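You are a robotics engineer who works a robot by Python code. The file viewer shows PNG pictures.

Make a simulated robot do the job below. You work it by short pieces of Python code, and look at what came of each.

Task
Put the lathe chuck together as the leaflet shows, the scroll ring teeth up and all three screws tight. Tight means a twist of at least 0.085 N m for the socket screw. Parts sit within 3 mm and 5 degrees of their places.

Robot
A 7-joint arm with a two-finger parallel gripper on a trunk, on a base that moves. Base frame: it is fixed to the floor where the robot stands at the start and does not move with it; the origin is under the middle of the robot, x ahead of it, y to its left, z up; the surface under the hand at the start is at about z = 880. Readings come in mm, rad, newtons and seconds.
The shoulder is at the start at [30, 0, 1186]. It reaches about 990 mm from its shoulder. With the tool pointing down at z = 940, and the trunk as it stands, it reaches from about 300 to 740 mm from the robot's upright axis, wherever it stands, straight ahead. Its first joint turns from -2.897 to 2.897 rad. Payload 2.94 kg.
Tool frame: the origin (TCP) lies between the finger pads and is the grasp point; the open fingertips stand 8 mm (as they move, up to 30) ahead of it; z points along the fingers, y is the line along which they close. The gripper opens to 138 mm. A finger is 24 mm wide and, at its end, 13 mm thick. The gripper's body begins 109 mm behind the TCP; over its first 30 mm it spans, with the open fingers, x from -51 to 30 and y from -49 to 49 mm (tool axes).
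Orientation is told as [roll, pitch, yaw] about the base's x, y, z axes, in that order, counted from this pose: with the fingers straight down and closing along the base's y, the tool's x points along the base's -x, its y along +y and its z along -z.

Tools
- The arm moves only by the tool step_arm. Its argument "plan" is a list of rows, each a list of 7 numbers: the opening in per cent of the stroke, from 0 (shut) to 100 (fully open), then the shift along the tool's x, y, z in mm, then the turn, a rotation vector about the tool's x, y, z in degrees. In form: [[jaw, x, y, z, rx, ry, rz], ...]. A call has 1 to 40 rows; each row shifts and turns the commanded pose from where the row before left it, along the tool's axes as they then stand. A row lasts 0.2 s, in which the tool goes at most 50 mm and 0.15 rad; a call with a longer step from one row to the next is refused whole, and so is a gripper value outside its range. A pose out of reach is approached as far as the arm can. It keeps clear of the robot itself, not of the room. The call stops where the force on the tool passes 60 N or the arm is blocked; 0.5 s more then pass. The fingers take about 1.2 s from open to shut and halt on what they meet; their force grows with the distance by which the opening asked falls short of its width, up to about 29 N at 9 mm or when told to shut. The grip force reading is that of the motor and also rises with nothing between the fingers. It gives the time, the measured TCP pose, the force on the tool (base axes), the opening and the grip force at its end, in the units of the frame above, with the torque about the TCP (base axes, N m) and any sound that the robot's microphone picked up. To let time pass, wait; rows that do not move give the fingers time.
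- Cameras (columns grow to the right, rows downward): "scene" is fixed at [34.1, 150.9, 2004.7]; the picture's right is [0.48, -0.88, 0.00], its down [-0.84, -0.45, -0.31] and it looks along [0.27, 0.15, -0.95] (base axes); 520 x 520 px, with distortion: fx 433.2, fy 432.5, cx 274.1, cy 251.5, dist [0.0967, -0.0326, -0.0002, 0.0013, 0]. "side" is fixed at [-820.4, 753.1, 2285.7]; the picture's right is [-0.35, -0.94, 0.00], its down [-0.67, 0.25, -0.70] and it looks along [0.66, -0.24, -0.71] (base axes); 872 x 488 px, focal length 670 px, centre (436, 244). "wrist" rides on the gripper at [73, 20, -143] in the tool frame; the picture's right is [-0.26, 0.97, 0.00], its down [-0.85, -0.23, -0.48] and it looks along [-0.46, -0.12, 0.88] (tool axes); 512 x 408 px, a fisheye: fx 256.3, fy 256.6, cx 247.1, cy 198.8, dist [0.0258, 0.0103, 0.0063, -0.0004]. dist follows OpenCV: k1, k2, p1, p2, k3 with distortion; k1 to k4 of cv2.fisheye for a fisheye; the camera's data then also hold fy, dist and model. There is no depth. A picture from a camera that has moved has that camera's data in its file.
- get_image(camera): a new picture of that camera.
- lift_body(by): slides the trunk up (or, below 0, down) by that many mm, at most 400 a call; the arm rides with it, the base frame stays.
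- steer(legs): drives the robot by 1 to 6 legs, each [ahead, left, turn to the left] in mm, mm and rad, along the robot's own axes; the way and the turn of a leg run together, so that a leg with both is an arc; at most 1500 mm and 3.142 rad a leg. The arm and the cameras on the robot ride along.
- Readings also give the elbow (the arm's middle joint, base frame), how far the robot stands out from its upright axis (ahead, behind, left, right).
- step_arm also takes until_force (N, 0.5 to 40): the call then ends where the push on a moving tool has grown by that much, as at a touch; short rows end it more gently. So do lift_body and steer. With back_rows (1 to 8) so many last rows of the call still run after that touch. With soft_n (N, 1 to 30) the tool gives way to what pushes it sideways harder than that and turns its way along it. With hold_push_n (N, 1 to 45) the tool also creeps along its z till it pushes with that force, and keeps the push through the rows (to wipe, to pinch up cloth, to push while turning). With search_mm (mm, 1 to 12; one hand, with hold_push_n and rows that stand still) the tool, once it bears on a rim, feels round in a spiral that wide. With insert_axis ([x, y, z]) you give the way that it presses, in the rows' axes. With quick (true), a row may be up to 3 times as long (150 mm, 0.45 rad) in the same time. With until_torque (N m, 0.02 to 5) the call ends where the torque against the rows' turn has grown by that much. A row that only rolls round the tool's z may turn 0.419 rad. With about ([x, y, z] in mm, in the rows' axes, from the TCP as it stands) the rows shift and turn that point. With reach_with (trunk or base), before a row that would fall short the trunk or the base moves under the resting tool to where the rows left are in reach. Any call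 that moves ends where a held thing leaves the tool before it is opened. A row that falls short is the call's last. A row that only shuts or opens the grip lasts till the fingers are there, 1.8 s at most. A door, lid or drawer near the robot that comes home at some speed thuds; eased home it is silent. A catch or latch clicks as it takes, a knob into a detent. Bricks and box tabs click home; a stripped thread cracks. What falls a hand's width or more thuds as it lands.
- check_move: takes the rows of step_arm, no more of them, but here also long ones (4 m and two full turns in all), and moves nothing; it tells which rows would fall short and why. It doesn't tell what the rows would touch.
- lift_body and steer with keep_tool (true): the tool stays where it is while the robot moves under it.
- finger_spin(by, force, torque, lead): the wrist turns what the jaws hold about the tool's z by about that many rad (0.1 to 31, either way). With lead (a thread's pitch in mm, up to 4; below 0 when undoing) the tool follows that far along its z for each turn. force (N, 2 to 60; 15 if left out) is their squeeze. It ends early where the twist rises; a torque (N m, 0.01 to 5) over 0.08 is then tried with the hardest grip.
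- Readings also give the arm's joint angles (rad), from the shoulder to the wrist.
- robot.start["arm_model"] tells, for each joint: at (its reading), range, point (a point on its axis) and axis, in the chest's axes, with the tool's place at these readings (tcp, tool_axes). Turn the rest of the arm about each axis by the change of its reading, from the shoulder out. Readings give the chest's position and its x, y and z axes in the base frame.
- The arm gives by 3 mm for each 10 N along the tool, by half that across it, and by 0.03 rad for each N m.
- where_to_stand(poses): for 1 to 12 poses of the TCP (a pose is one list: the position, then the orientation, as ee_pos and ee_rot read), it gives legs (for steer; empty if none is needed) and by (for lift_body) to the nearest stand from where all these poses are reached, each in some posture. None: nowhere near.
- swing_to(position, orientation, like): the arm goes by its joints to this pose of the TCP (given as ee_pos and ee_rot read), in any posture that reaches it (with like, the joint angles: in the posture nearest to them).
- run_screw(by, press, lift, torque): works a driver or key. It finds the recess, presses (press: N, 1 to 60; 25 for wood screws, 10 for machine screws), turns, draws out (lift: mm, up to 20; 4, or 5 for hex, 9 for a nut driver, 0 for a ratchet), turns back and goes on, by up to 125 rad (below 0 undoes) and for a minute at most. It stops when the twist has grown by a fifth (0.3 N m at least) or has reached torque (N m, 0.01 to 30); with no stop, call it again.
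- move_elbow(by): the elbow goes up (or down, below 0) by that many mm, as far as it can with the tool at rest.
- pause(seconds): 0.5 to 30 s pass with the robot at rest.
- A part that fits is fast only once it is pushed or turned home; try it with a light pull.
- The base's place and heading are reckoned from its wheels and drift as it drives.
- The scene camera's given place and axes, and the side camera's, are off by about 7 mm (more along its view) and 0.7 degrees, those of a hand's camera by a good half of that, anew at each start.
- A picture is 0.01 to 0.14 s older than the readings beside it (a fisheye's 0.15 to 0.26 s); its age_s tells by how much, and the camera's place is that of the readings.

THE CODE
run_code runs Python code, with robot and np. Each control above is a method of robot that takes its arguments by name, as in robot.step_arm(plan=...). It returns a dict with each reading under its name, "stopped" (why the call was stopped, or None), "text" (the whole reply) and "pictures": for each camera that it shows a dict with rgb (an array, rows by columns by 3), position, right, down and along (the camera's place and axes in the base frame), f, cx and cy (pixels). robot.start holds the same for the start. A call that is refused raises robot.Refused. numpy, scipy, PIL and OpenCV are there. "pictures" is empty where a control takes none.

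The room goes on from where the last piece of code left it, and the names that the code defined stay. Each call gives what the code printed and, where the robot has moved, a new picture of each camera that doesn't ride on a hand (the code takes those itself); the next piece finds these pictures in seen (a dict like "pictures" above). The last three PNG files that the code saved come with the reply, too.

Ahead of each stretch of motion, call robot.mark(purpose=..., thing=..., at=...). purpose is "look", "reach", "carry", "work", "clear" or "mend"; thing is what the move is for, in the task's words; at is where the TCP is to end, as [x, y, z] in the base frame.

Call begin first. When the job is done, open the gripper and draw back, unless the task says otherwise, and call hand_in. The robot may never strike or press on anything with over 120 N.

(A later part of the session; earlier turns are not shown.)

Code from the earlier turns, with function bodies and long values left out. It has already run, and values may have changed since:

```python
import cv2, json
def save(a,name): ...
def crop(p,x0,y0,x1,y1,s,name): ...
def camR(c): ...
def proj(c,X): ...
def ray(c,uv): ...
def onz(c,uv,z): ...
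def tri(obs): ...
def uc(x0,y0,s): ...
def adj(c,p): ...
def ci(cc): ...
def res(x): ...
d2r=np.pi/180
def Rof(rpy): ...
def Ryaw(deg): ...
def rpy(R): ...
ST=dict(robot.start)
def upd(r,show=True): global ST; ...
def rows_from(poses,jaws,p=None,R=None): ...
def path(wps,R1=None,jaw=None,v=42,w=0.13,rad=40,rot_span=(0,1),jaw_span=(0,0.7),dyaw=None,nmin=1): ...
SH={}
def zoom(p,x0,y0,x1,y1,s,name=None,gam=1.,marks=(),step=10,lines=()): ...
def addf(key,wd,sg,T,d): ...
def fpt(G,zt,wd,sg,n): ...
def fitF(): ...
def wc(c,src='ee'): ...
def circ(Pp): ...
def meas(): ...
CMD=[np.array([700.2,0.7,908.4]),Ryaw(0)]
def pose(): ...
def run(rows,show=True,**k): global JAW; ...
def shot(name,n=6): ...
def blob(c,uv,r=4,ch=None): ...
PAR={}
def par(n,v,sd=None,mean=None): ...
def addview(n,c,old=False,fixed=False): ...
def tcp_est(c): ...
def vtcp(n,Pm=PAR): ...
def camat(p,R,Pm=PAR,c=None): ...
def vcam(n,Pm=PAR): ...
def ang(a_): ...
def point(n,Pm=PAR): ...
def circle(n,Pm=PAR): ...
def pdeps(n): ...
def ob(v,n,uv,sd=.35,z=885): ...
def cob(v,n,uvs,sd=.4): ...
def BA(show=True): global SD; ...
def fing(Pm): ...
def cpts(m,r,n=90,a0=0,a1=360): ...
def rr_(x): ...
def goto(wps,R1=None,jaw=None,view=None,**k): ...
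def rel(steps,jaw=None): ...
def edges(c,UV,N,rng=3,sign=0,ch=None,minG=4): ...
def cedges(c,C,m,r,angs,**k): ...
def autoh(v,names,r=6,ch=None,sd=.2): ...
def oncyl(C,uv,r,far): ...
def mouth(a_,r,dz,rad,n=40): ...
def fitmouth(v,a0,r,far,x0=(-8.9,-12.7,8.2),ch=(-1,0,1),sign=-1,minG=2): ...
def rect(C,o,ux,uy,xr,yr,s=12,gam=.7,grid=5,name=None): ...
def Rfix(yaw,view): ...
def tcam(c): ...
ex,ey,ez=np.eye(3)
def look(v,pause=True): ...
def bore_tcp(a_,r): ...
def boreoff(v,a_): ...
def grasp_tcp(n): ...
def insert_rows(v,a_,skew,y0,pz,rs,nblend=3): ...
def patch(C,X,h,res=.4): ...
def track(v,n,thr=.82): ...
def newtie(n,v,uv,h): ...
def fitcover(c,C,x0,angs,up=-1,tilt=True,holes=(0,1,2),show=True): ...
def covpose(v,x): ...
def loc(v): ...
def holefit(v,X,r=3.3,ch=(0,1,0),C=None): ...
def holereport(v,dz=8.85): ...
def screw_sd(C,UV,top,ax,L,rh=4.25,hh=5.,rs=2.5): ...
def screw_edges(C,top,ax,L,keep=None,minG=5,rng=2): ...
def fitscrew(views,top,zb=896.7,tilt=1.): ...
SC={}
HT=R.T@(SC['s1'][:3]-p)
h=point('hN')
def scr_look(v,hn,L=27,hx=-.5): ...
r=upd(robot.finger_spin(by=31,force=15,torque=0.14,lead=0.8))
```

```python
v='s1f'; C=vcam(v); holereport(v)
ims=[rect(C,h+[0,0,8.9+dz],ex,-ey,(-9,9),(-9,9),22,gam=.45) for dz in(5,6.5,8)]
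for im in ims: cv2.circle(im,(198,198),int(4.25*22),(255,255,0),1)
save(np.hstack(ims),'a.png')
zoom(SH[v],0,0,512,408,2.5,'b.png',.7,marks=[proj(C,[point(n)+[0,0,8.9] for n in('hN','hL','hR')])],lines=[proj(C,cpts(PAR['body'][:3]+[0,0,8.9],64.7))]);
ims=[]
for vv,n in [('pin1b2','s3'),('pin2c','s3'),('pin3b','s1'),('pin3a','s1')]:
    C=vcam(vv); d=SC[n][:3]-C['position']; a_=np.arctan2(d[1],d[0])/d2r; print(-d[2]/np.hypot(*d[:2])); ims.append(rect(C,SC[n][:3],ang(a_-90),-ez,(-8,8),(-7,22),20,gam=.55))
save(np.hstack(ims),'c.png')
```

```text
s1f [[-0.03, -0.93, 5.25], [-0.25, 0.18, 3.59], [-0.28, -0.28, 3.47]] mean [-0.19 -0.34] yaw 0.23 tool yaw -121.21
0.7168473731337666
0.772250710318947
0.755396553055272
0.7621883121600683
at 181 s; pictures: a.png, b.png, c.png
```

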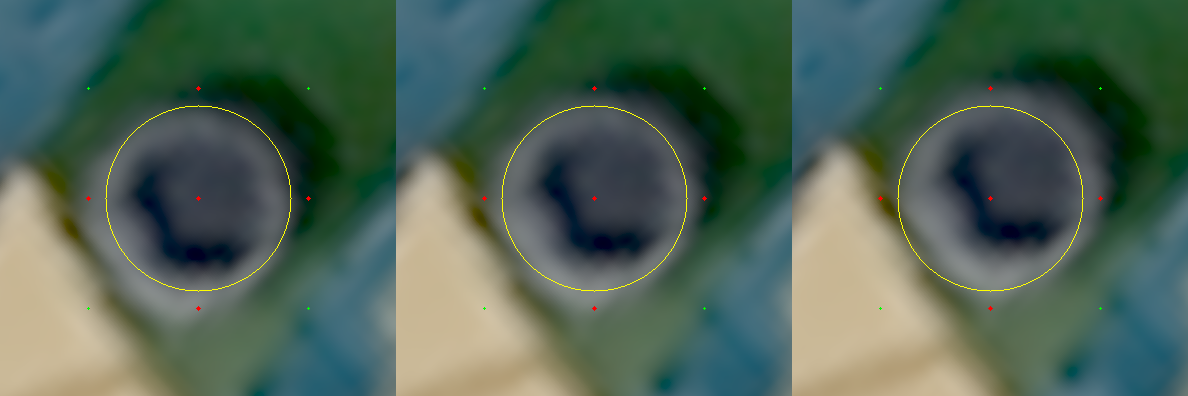

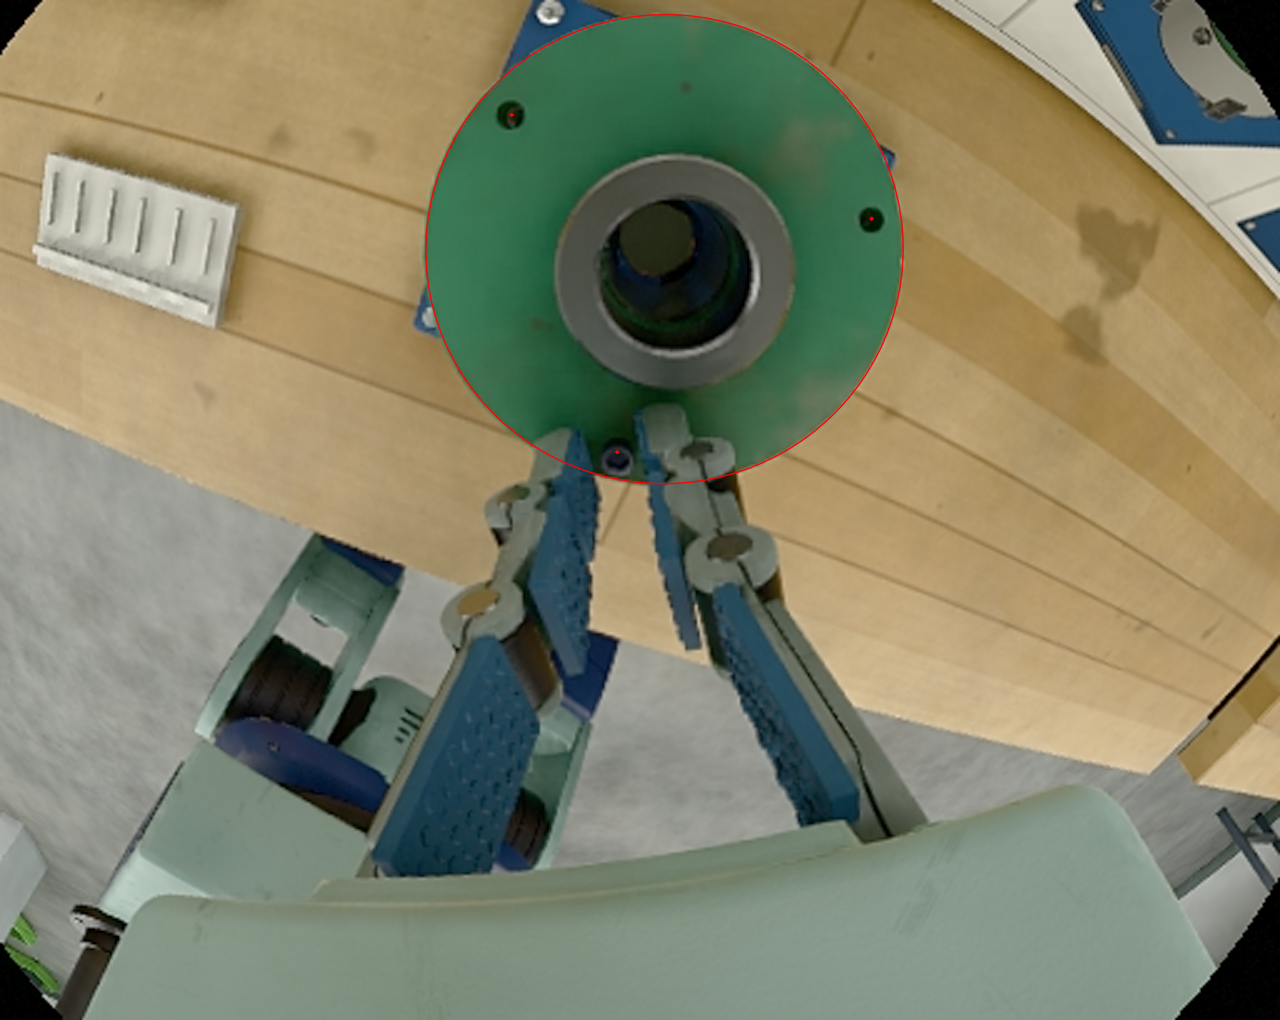

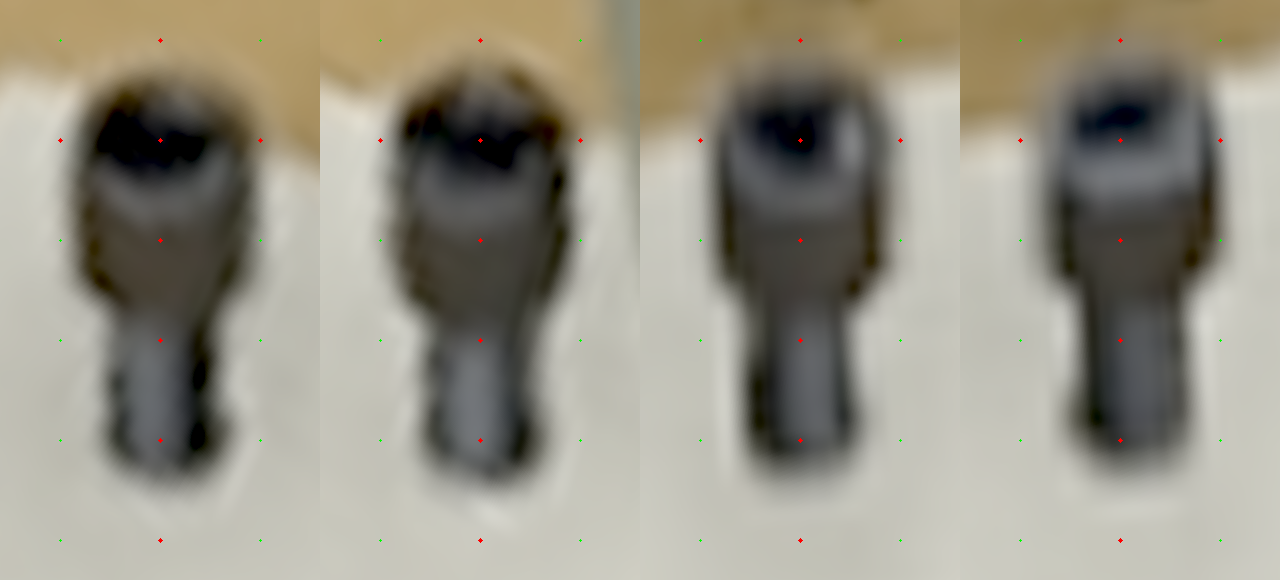

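```python
JAW=11.5
def meanT(n=4):
    T=[ST['wrist_torque']]+[upd(robot.pause(seconds=0.5),False)['wrist_torque'] for i in range(n)]; print('Tz',np.array(T)[:,2],np.mean(T,0).round(3).tolist(),ST['mean force'],ST['ee_rot'][2]/d2r); return np.mean(T,0)[2]
run([[0,0,0,0,0,0,0]])
run([[0,0,0,0,0,0,.8]]*4,until_torque=0.16); meanT()
```

```text
pos [235.6, 401.0, 1019.2] rpy [  -0.11   -0.11 -121.12] F [0.2, -0.9, 1.0] T [0.0, 0.03, 0.03] w 9.0 g 28.6 stop None
    mean force: [0.01, -0.29, -0.02]
    joint angles: [-1.15, 0.377, -0.944, 2.162, 0.426, 0.801, 2.047]
    joints allow a turn about the tool's z of: [1.571, -5.585]
    cmd [ 235.6  401.  1019.3] [  -0.11   -0.11 -121.12]
pos [235.6, 401.0, 1019.2] rpy [   0.     -0.29 -122.21] F [0.5, -0.1, 0.0] T [0.01, 0.06, 0.07] w 9.0 g 28.9 stop stopped in row 3: the torque grew by the amount asked; the commanded pose is now the measured one
    joint angles: [-1.154, 0.38, -0.949, 2.162, 0.429, 0.801, 2.065]
    joints allow a turn about the tool's z of: [1.571, -5.585]
    stopped in row 3: the torque grew by the amount asked; the commanded pose is now the measured one
    cmd [ 235.6  401.  1019.2] [  -0.11   -0.12 -121.92]
Tz [0.07 0.04 0.05 0.08 0.06] [0.002, 0.018, 0.06] [0.09, -0.23, 0.08] -122.2118977014046
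at 185 s; pictures: scene, side
```

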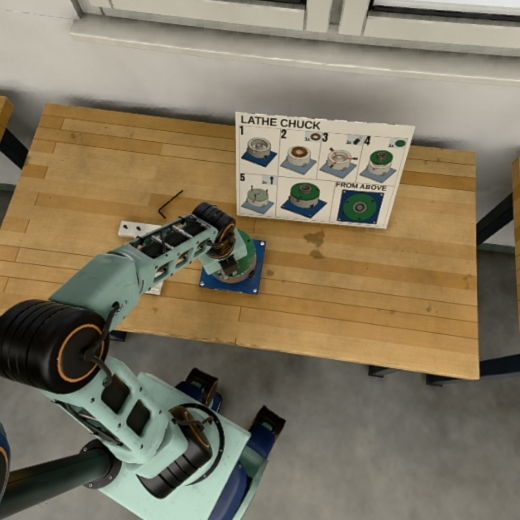

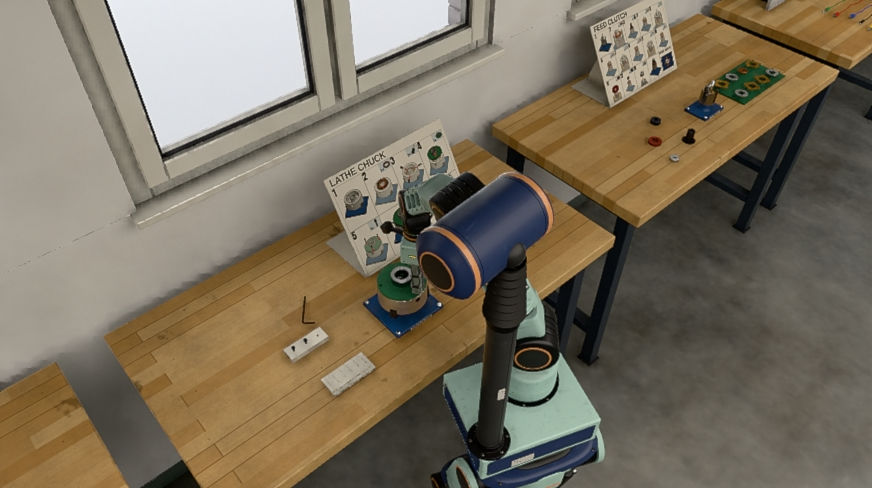

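```python
run([[0,0,0,0,0,0,.35]]*2); meanT()
```

```text
pos [235.6, 400.9, 1019.2] rpy [  -0.06   -0.11 -122.44] F [0.2, 0.5, -1.3] T [-0.02, 0.0, 0.21] w 9.0 g 28.9 stop None
    joint angles: [-1.154, 0.38, -0.949, 2.162, 0.429, 0.801, 2.07]
    joints allow a turn about the tool's z of: [1.571, -5.585]
    cmd [ 235.6  401.  1019.2] [  -0.11   -0.12 -122.62]
Tz [0.21 0.09 0.07 0.04 0.06] [0.01, -0.028, 0.094] [-0.02, -0.09, -0.16] -122.84215127604851
at 188 s; pictures: scene, side
```

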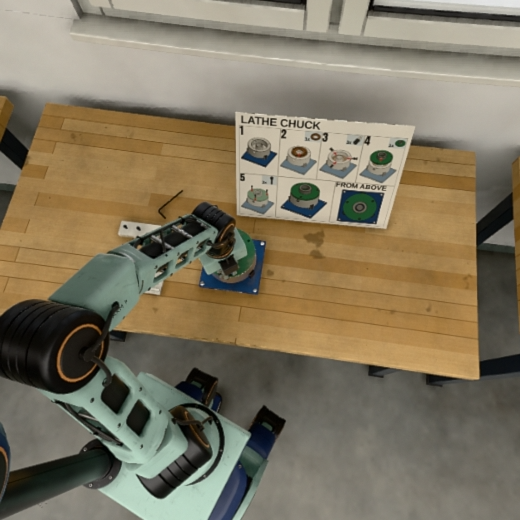

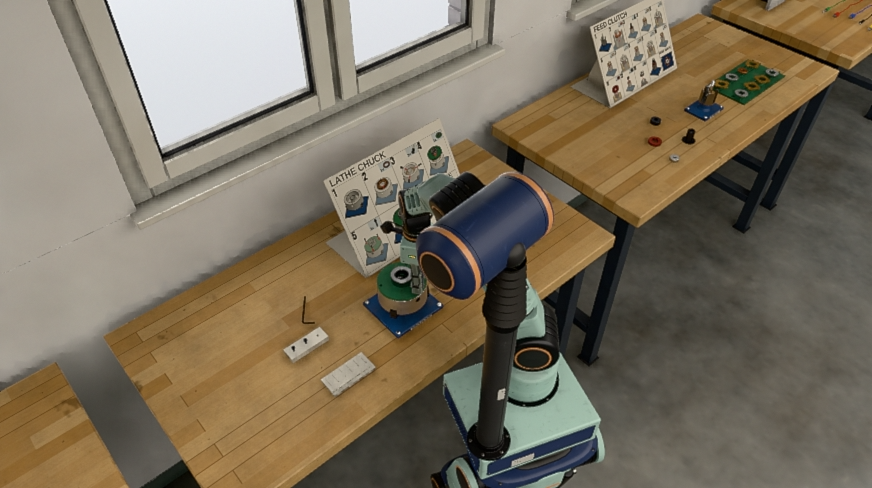

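```python
robot.mark(purpose='clear',thing='first screw',at=[float(h[0]),float(h[1]),1060])
run([[12,0,0,0,0,0,0]],False)
CMD[:]=meas(); p=CMD[0]; tp=SC['s2'][:3]+[0,0,24.2]
robot.mark(purpose='reach',thing='second screw',at=list(map(float,tp)))
run(path([p+[0,0,55],tp+[0,0,110],tp+[0,0,12]],Ryaw(-20),15,rad=50,rot_span=(.1,.88),jaw_span=(.15,1),v=36,w=.145))
v='s2a'; c_=look(v); loc(v); C=vcam(v); p,R=vtcp(v); print(R.T@(SC['s2'][:3]-p))
zoom(c_,0,0,512,408,2.5,'a.png',.8,marks=[proj(C,[point(n) for n in('bNL','rk0','rk1','rk2','rk3','lbl','keyL','keyS')])])
def sline(C,n): return screw_edges(C,SC[n][:3],[SC[n][3]*d2r,SC[n][4]*d2r,-1],SC[n][2]-SC[n][5])[1]
zoom(c_,200,115,320,215,10,'b.png',.6,lines=[sline(C,n) for n in('s2','s3')]);
```

```text
pos [243.5, 700.5, 946.1] rpy [  0.17   0.   -20.11] F [0.1, 0.5, 0.2] T [0.01, -0.01, 0.0] w 20.7 g 0.1 stop None
    joint angles: [-1.1, 0.791, -0.365, 1.529, 0.339, 0.881, 0.969]
    joints allow a turn about the tool's z of: [2.443, -4.887]
    cmd [243.8  702.15 946.83] [  0.   0. -20.]
s2a est [243.56 700.5  946.84] [  0.32   0.03 -20.15] Fmean [0.0, 0.26, 0.2] T [0.01, -0.01, -0.02] w 20.7
['t1', 't2', 't5', 't6'] [243.58 700.89 946.71]
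[ 0.21  1.07 36.09]
at 193 s; pictures: scene, side, a.png, b.png
```

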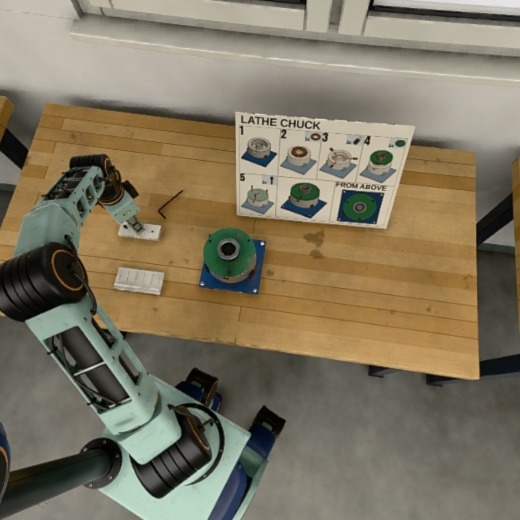

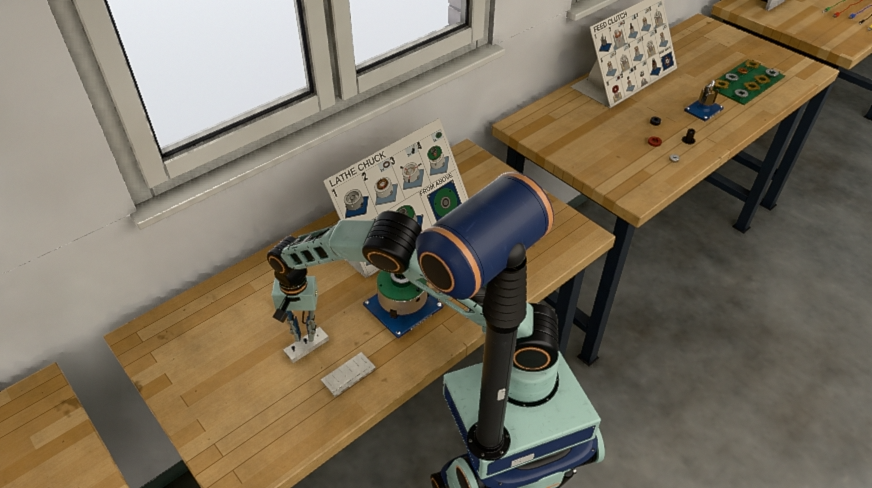

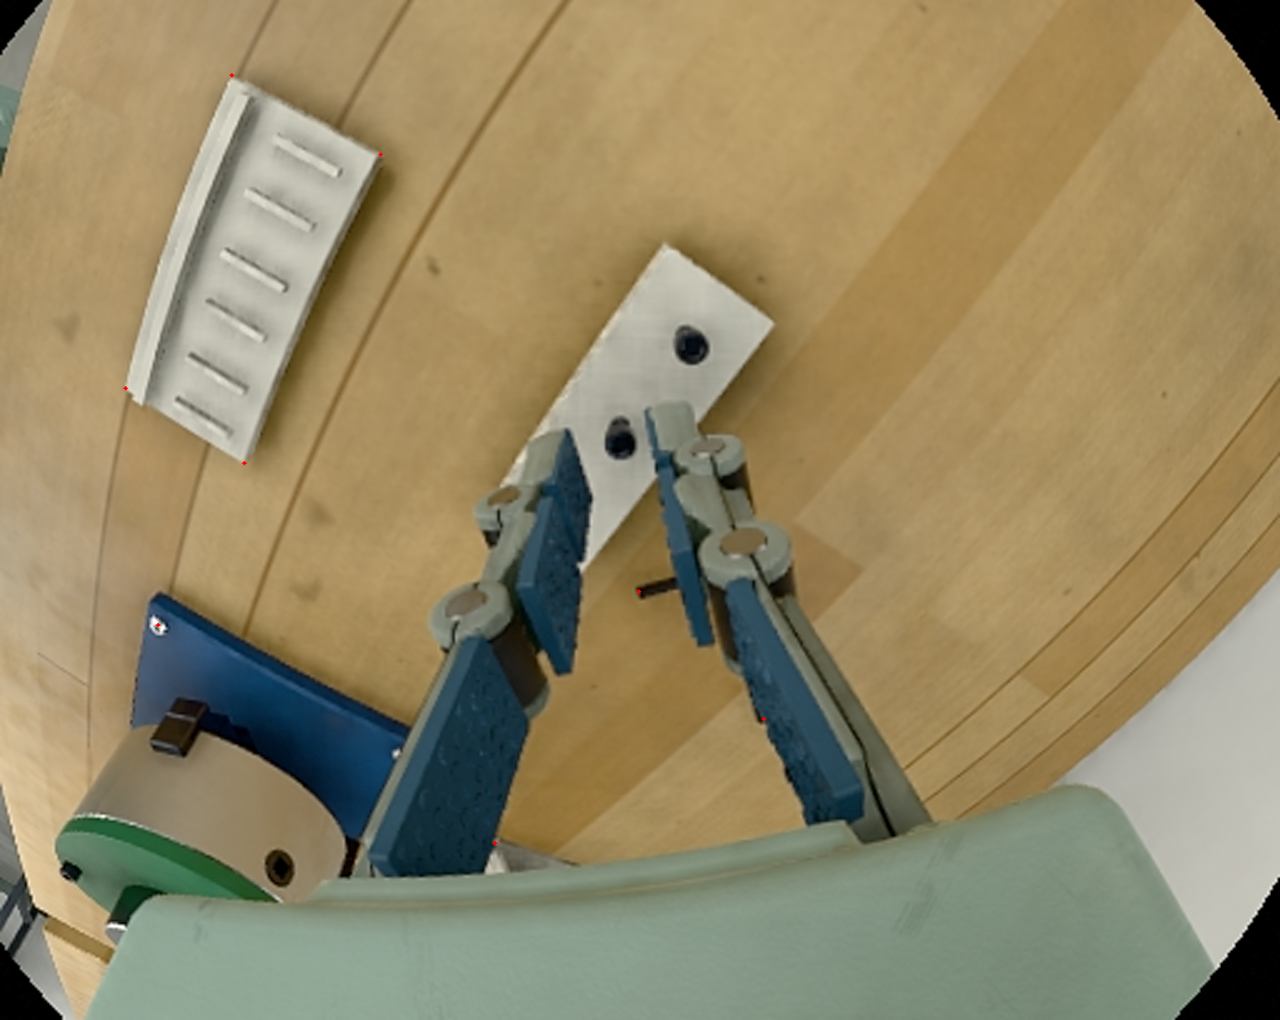

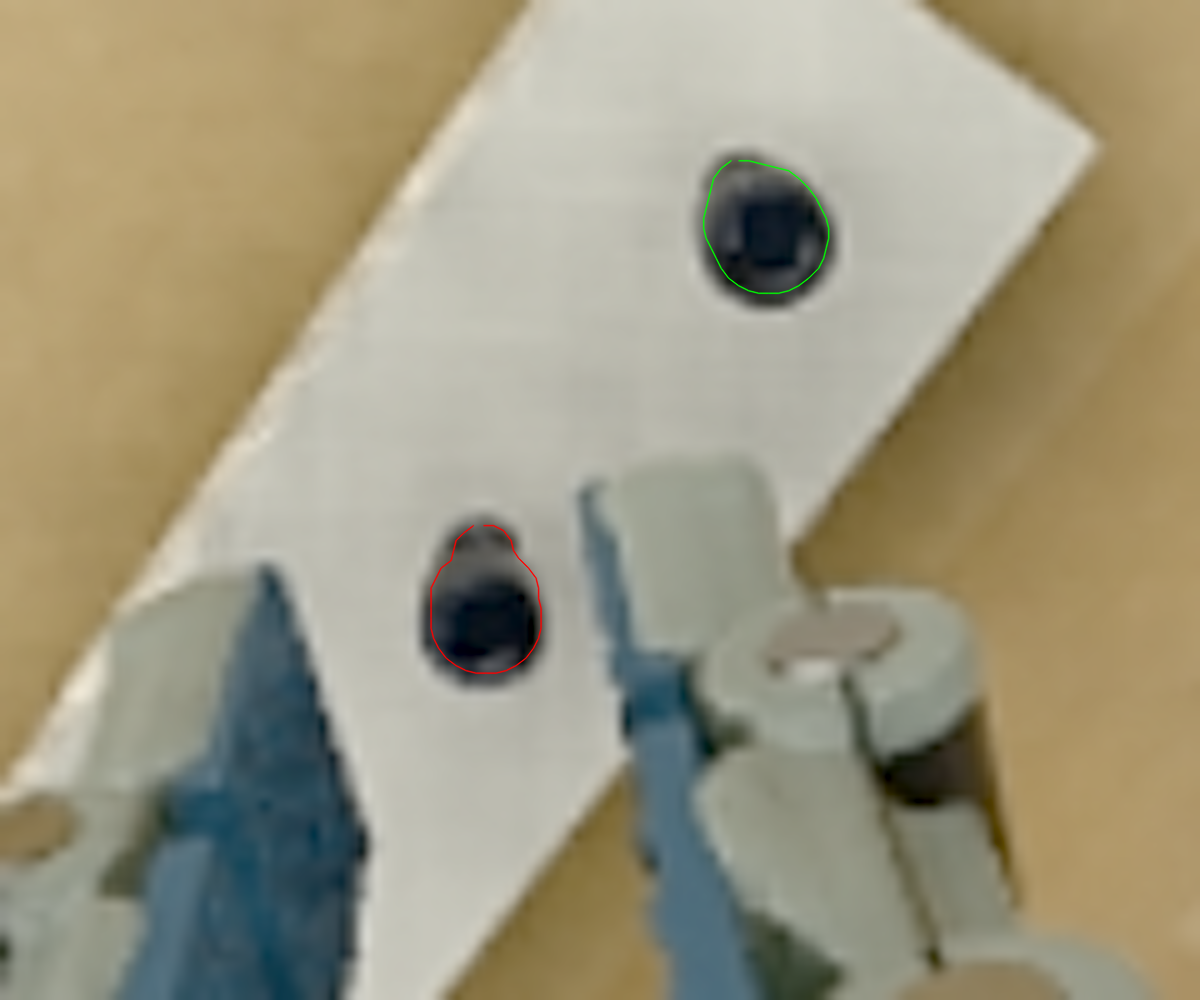

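```python
zoom(SH['s2a'],15,310,135,375,11,'a.png',.6)
SC['s2']=fitscrew(['s2a','pin1d','pin1h','ring6','pin1a','s1c'],SC['s2'][:3]); SC['s3']=fitscrew(['s2a','s1a','pin2c','pin1b2','pin1a','pin1d'],SC['s3'][:3])
p,R=vtcp('s2a'); q=R.T@(SC['s2'][:3]-p); print(q); d=(q-[0,0,24.5])*[.85,.85,1]
run([[15,*map(float,d*k),0,0,0] for k in(.35,.4,.25)])
v='s2b'; c_=look(v); loc(v); C=vcam(v); p,R=vtcp(v); HT=R.T@(SC['s2'][:3]-p); print('head top in tool',HT)
if np.hypot(*HT[:2])<.9 and abs(HT[2]-24.4)<.8:
    run([[0,0,0,0,0,0,0]]); v='s2c'; c_=look(v); loc(v); p,R=vtcp(v); HT=R.T@(SC['s2'][:3]-p); print('head top in tool',HT)
zoom(c_,215,150,290,210,14,'b.png',.55,lines=[screw_edges(tcam(c_),np.array([0,0,HT[2]]),ez,14)[1]]);
```

```text
['s2a', 'pin1d', 'pin1h', 'ring6', 'pin1a', 's1c'] [243.78 701.58 910.99  -0.9    2.65 896.39   0.34] 0.6
['s2a', 's1a', 'pin2c', 'pin1b2', 'pin1a', 'pin1d'] [230.96 735.56 911.27  -2.41  -1.26 897.2    0.56] 0.52
[ 0.03  0.54 35.72]
pos [244.8, 703.3, 935.1] rpy [  0.17   0.11 -20.11] F [-0.3, -0.4, 0.3] T [-0.05, 0.06, 0.01] w 20.7 g 0.0 stop None
    joint angles: [-1.094, 0.813, -0.358, 1.524, 0.344, 0.864, 0.967]
    joints allow a turn about the tool's z of: [2.443, -4.887]
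    cmd [243.92 702.59 935.6 ] [  0.   0. -20.]
s2b est [244.6  702.61 936.34] [  0.26  -0.   -20.17] Fmean [-0.39, 0.4, 0.03] T [-0.01, 0.02, -0.01] w 20.7
['t1', 't2', 't5', 't6'] [244.3  702.62 935.74]
head top in tool [ 0.12 -1.27 24.74]
at 194 s; pictures: scene, side, a.png, b.png
```

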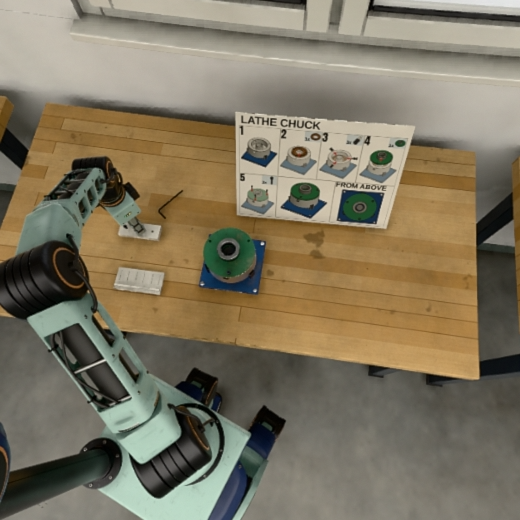

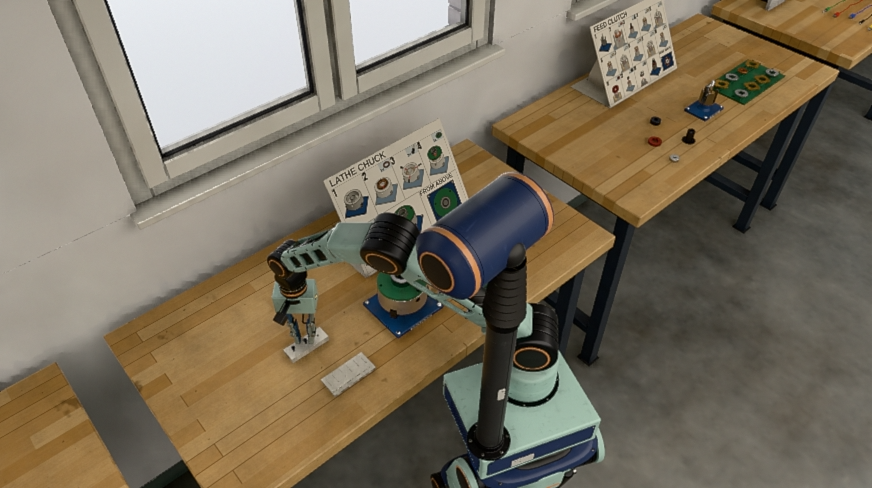

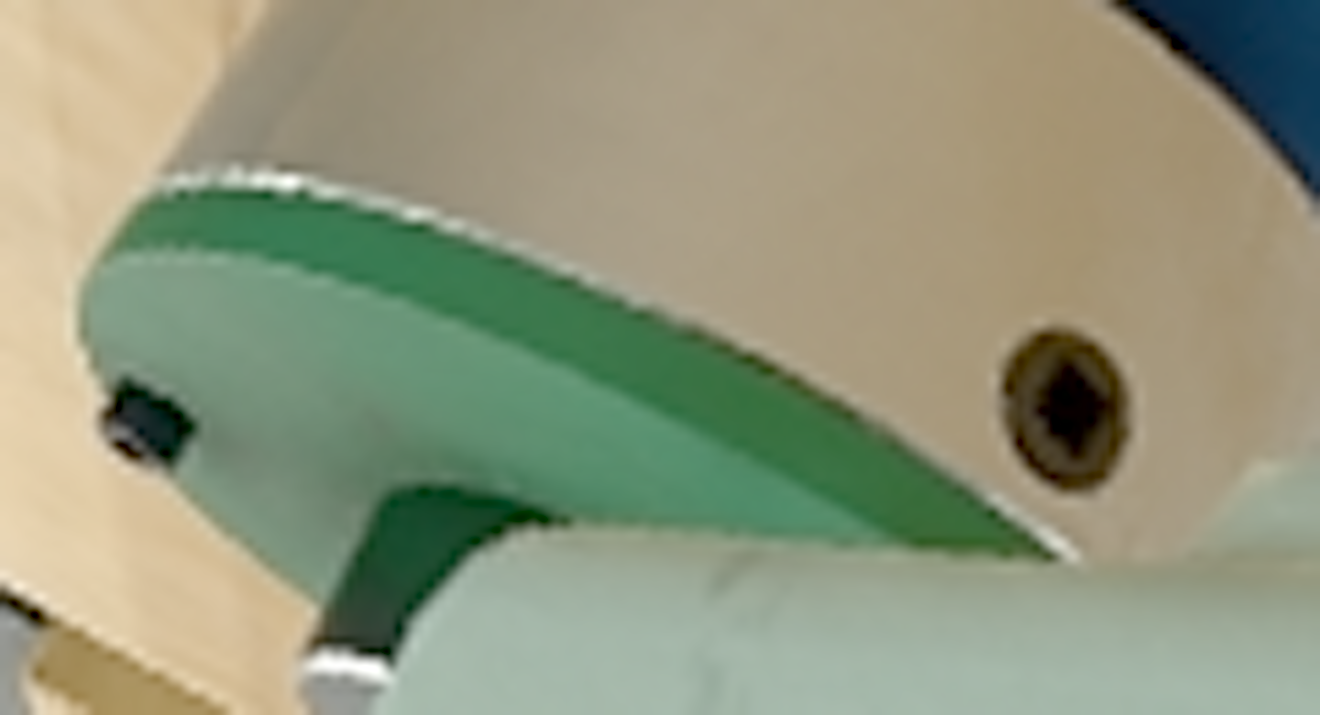

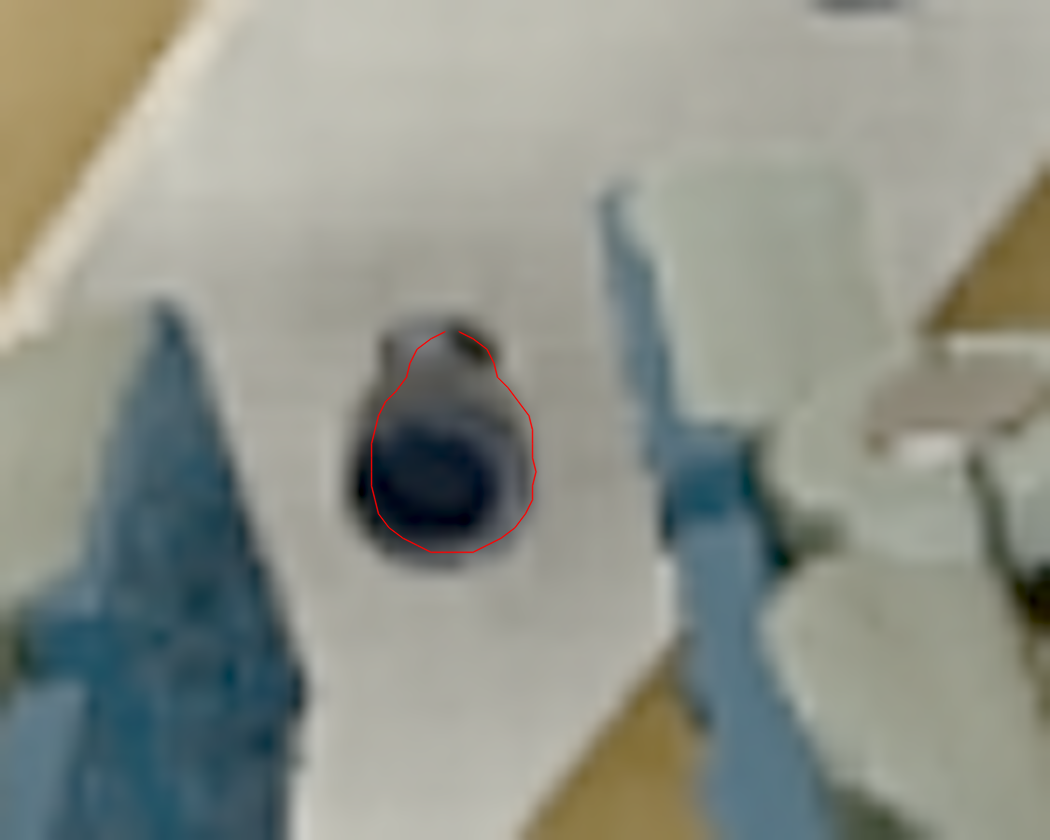

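```python
run([[12,0,-.7,.3,0,0,0],[0,0,0,0,0,0,0]]); v='s2c'; c_=look(v); loc(v); p,R=vtcp(v); HT=R.T@(SC['s2'][:3]-p); print('head top in tool',HT)
zoom(c_,215,150,290,210,14,'a.png',.55,lines=[screw_edges(tcam(c_),np.array([0,0,HT[2]]),ez,14)[1]]);
if 8<ST['width']<11:
    CMD[0]=p.copy(); h=point('hL')
    robot.mark(purpose='carry',thing='second screw',at=[float(h[0]),float(h[1]),1023])
    tp=np.array([h[0],h[1],1049])
    run(path([[p[0],p[1],1065],tp+[0,0,20],tp],Rof(np.array([.1,0,50])*d2r),0,rad=55,v=34,rot_span=(.15,.92),w=.145))
    q=scr_look('s2d','hL',29,0)
```

```text
pos [244.6, 701.5, 934.4] rpy [  0.17   0.   -20.11] F [-0.6, 0.7, -0.4] T [-0.02, 0.02, -0.02] w 9.6 g 28.6 stop None
    joint angles: [-1.093, 0.812, -0.358, 1.527, 0.344, 0.862, 0.965]
    joints allow a turn about the tool's z of: [2.443, -4.887]
    cmd [243.68 701.93 935.3 ] [  0.   0. -20.]
s2c est [245.09 701.98 935.41] [  0.19   0.01 -20.15] Fmean [0.26, 0.28, 0.04] T [0.01, 0.01, 0.02] w 9.6
['t1', 't2', 't6'] [244.89 701.88 935.37]
head top in tool [ 0.93 -0.75 24.38]
pos [283.5, 484.3, 1048.9] rpy [ 0.23  0.   49.9 ] F [-0.2, 0.4, 0.1] T [0.02, 0.01, -0.01] w 9.6 g 28.6 stop None
    joint angles: [-0.654, 0.372, -0.229, 1.876, 0.108, 0.906, -0.497]
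    joints allow a turn about the tool's z of: [4.363, -3.491]
    cmd [ 284.44  484.23 1049.  ] [ 0.1  0.  50. ]
s2d est [ 283.69  483.74 1047.54] [ 0.25 -0.1  49.85] Fmean [-0.23, -0.42, -0.03] T [0.0, 0.03, 0.0] w 9.6
['t1', 't3', 't4'] [ 283.54  484.18 1048.18]
hole in tool [-0.5  -0.92 58.89] Ftool [ 0.47 -0.1   0.03]
at 199 s; pictures: scene, side, a.png, b.png
```

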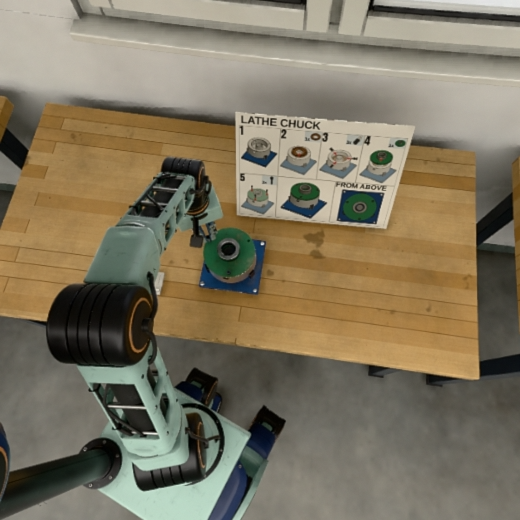

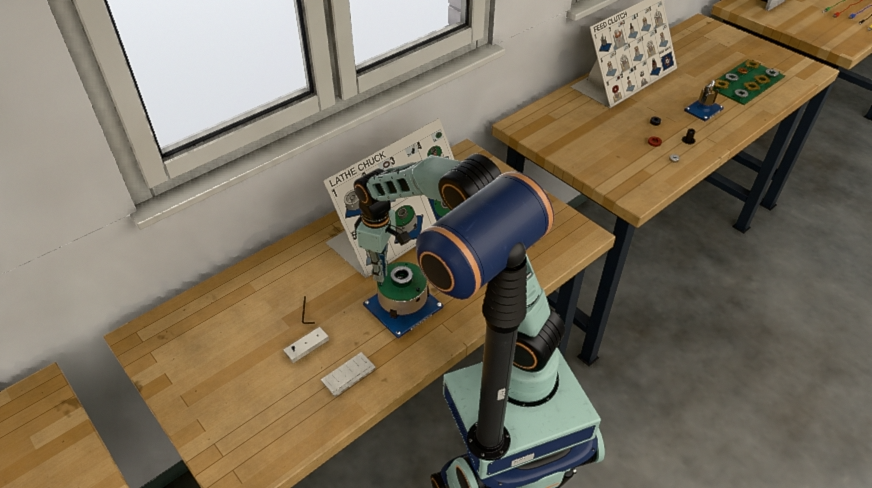

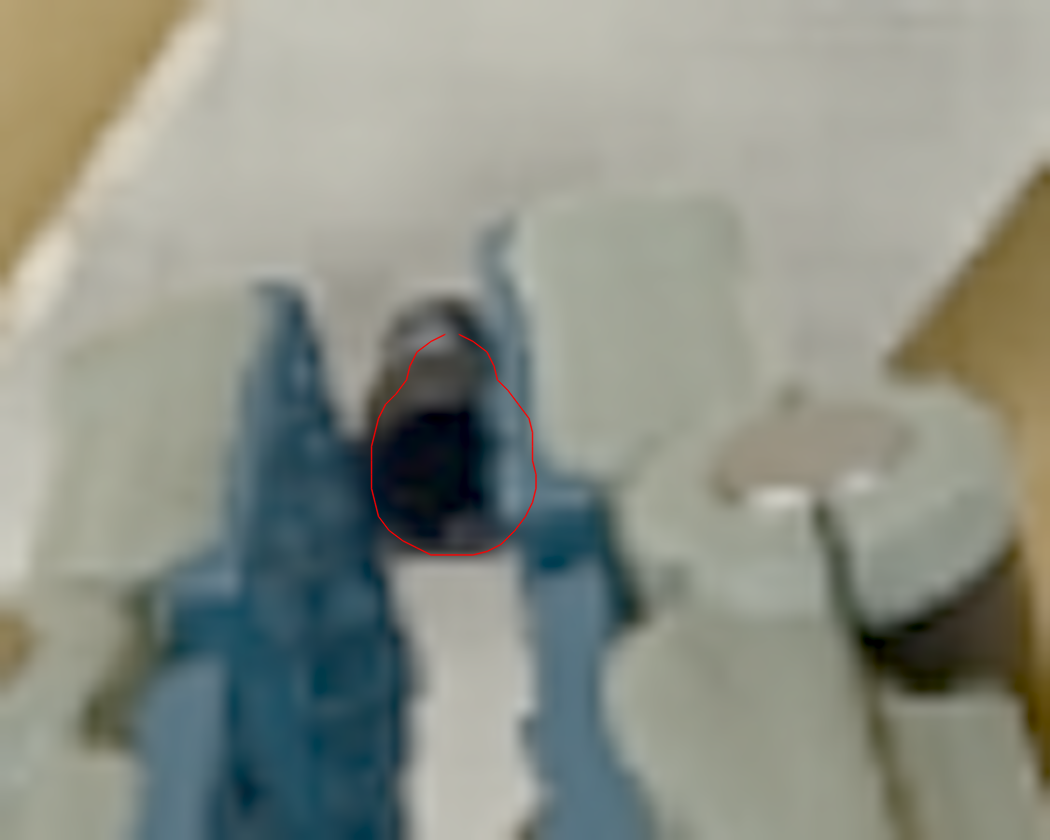

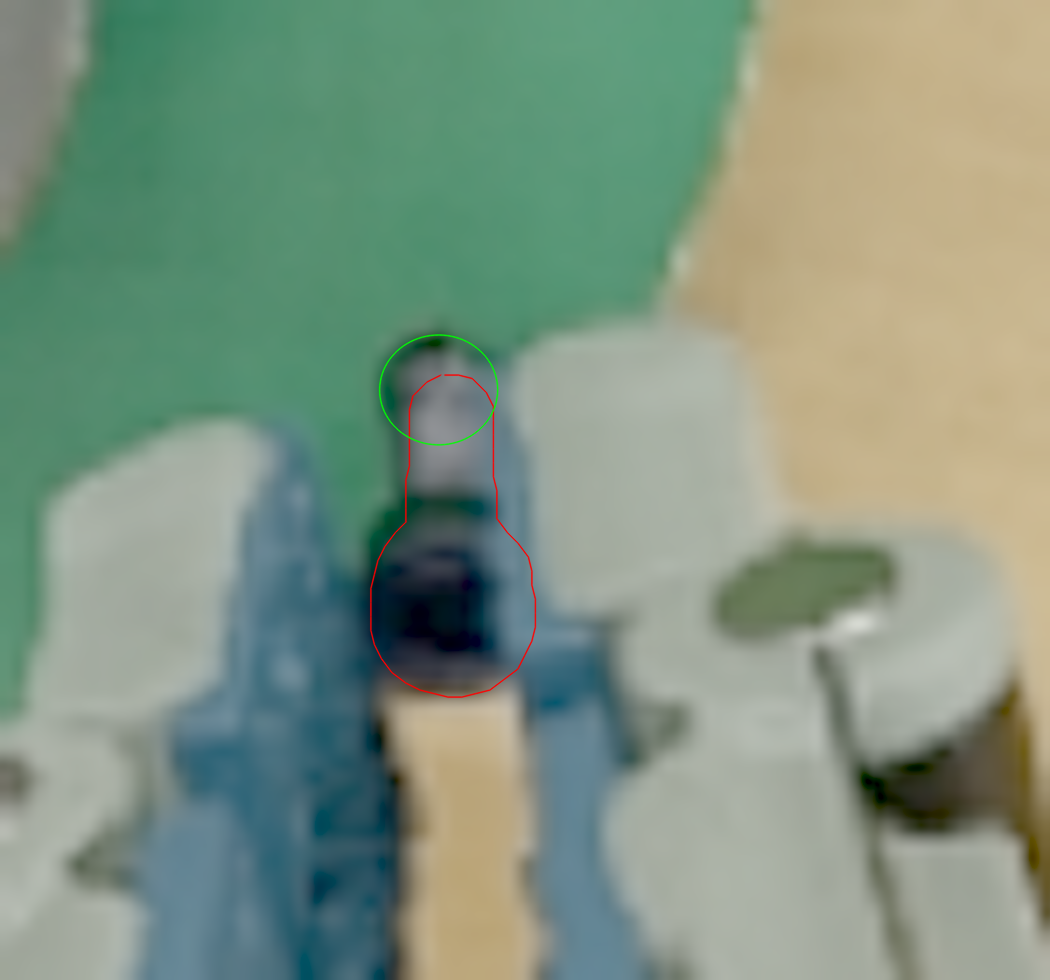

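```python
run([[0,-.45,-.3,1.8,0,0,0]]*2)
q=scr_look('s2e','hL',29,.8)
```

```text
pos [285.5, 483.9, 1046.7] rpy [ 0.23  0.   49.9 ] F [-0.5, -0.3, 0.2] T [0.01, -0.02, 0.01] w 9.6 g 29.0 stop None
    joint angles: [-0.653, 0.379, -0.229, 1.874, 0.112, 0.901, -0.499]
    joints allow a turn about the tool's z of: [4.363, -3.491]
    cmd [ 285.48  484.53 1045.4 ] [ 0.1  0.  50. ]
s2e est [ 284.02  484.33 1046.01] [ 0.23 -0.08 49.86] Fmean [-0.12, 0.28, -0.04] T [-0.03, -0.03, 0.01] w 9.6
['t1', 't3', 't4'] [ 284.09  484.69 1045.97]
hole in tool [ 0.25 -0.88 56.68] Ftool [-0.14  0.27  0.04]
at 201 s; pictures: scene, side, b.png
```

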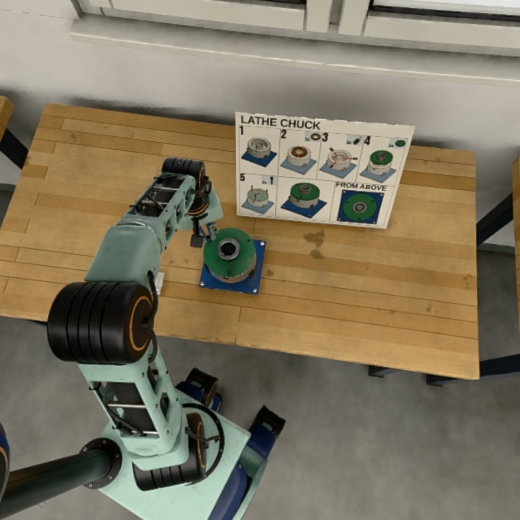

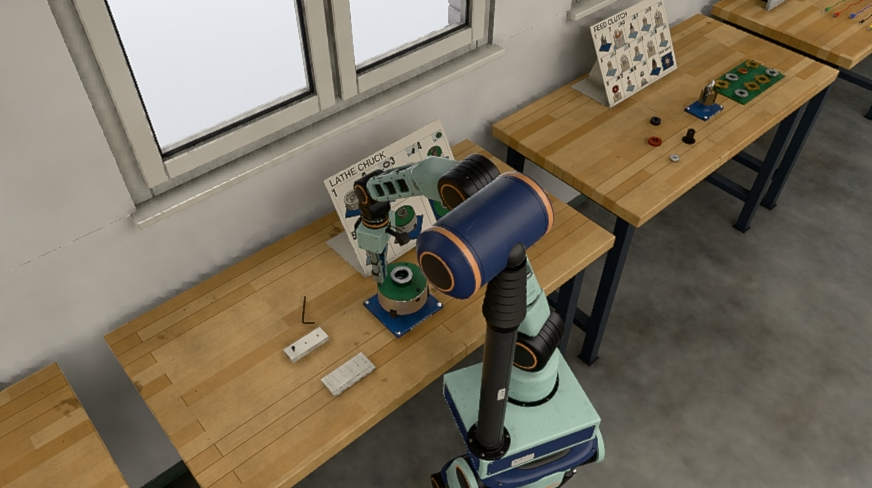

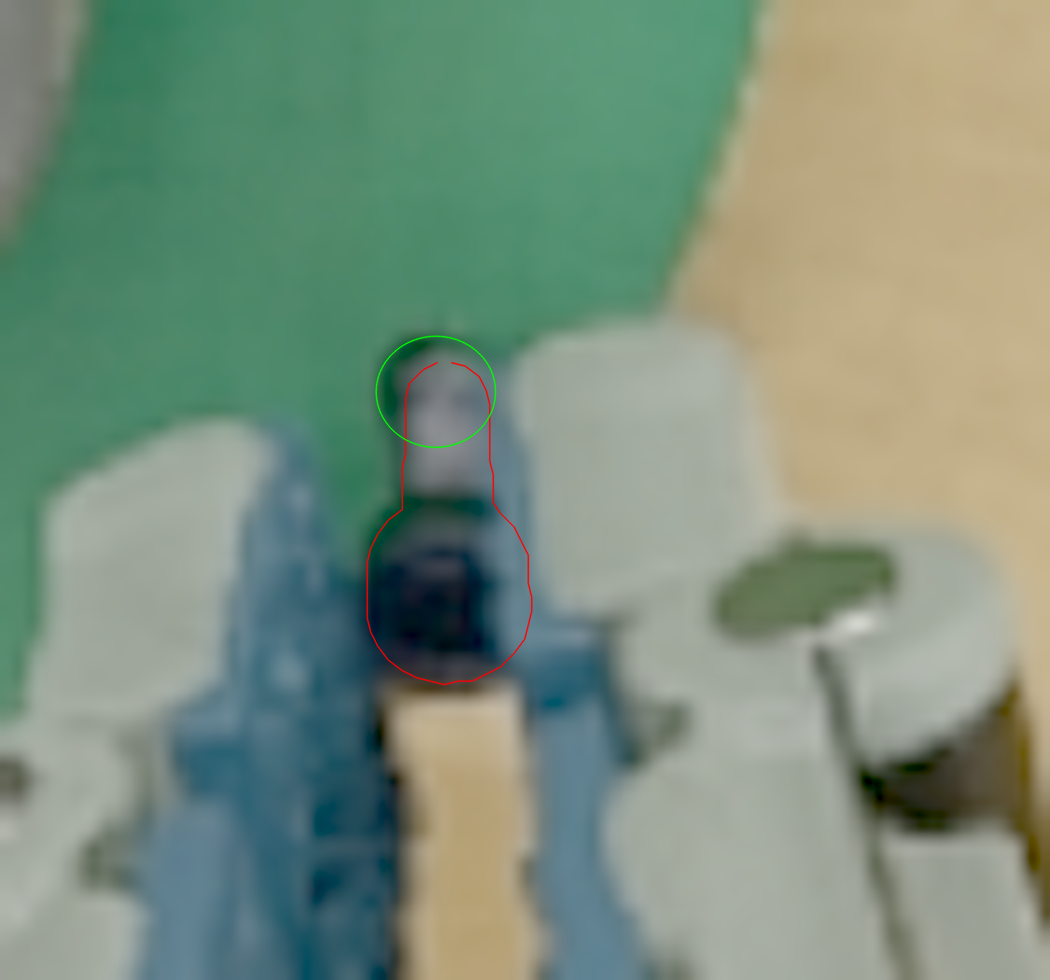

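```python
run([[0,-.45,-.5,.8,0,0,0]]+[[0,0,0,1,0,0,0]]*27,until_force=3)
q=scr_look('s2f','hL',9,.8)
```

```text
pos [284.3, 485.0, 1023.0] rpy [ 0.23  0.   49.9 ] F [0.7, -0.8, 0.8] T [0.0, -0.01, 0.01] w 9.6 g 29.6 stop stopped in row 25: the force on the tool changed by as much as was asked; the commanded pose now lies on the row's line, as far along as the tool got
    joint angles: [-0.642, 0.414, -0.218, 1.894, 0.122, 0.846, -0.51]
    joints allow a turn about the tool's z of: [4.363, -3.491]
    stopped in row 25: the force on the tool changed by as much as was asked; the commanded pose now lies on the row's line, as far along as the tool got
    cmd [ 284.3  485.  1023. ] [ 0.1  0.  50. ]
s2f est [ 285.06  485.09 1023.02] [ 0.22 -0.12 49.86] Fmean [0.17, -0.15, 0.32] T [0.0, 0.01, -0.02] w 9.6
['t1', 't3', 't4'] [ 284.9   484.86 1023.32]
hole in tool [ 0.83 -0.19 34.03] Ftool [ 0.   -0.23 -0.32]
at 207 s; pictures: scene, side, b.png
```

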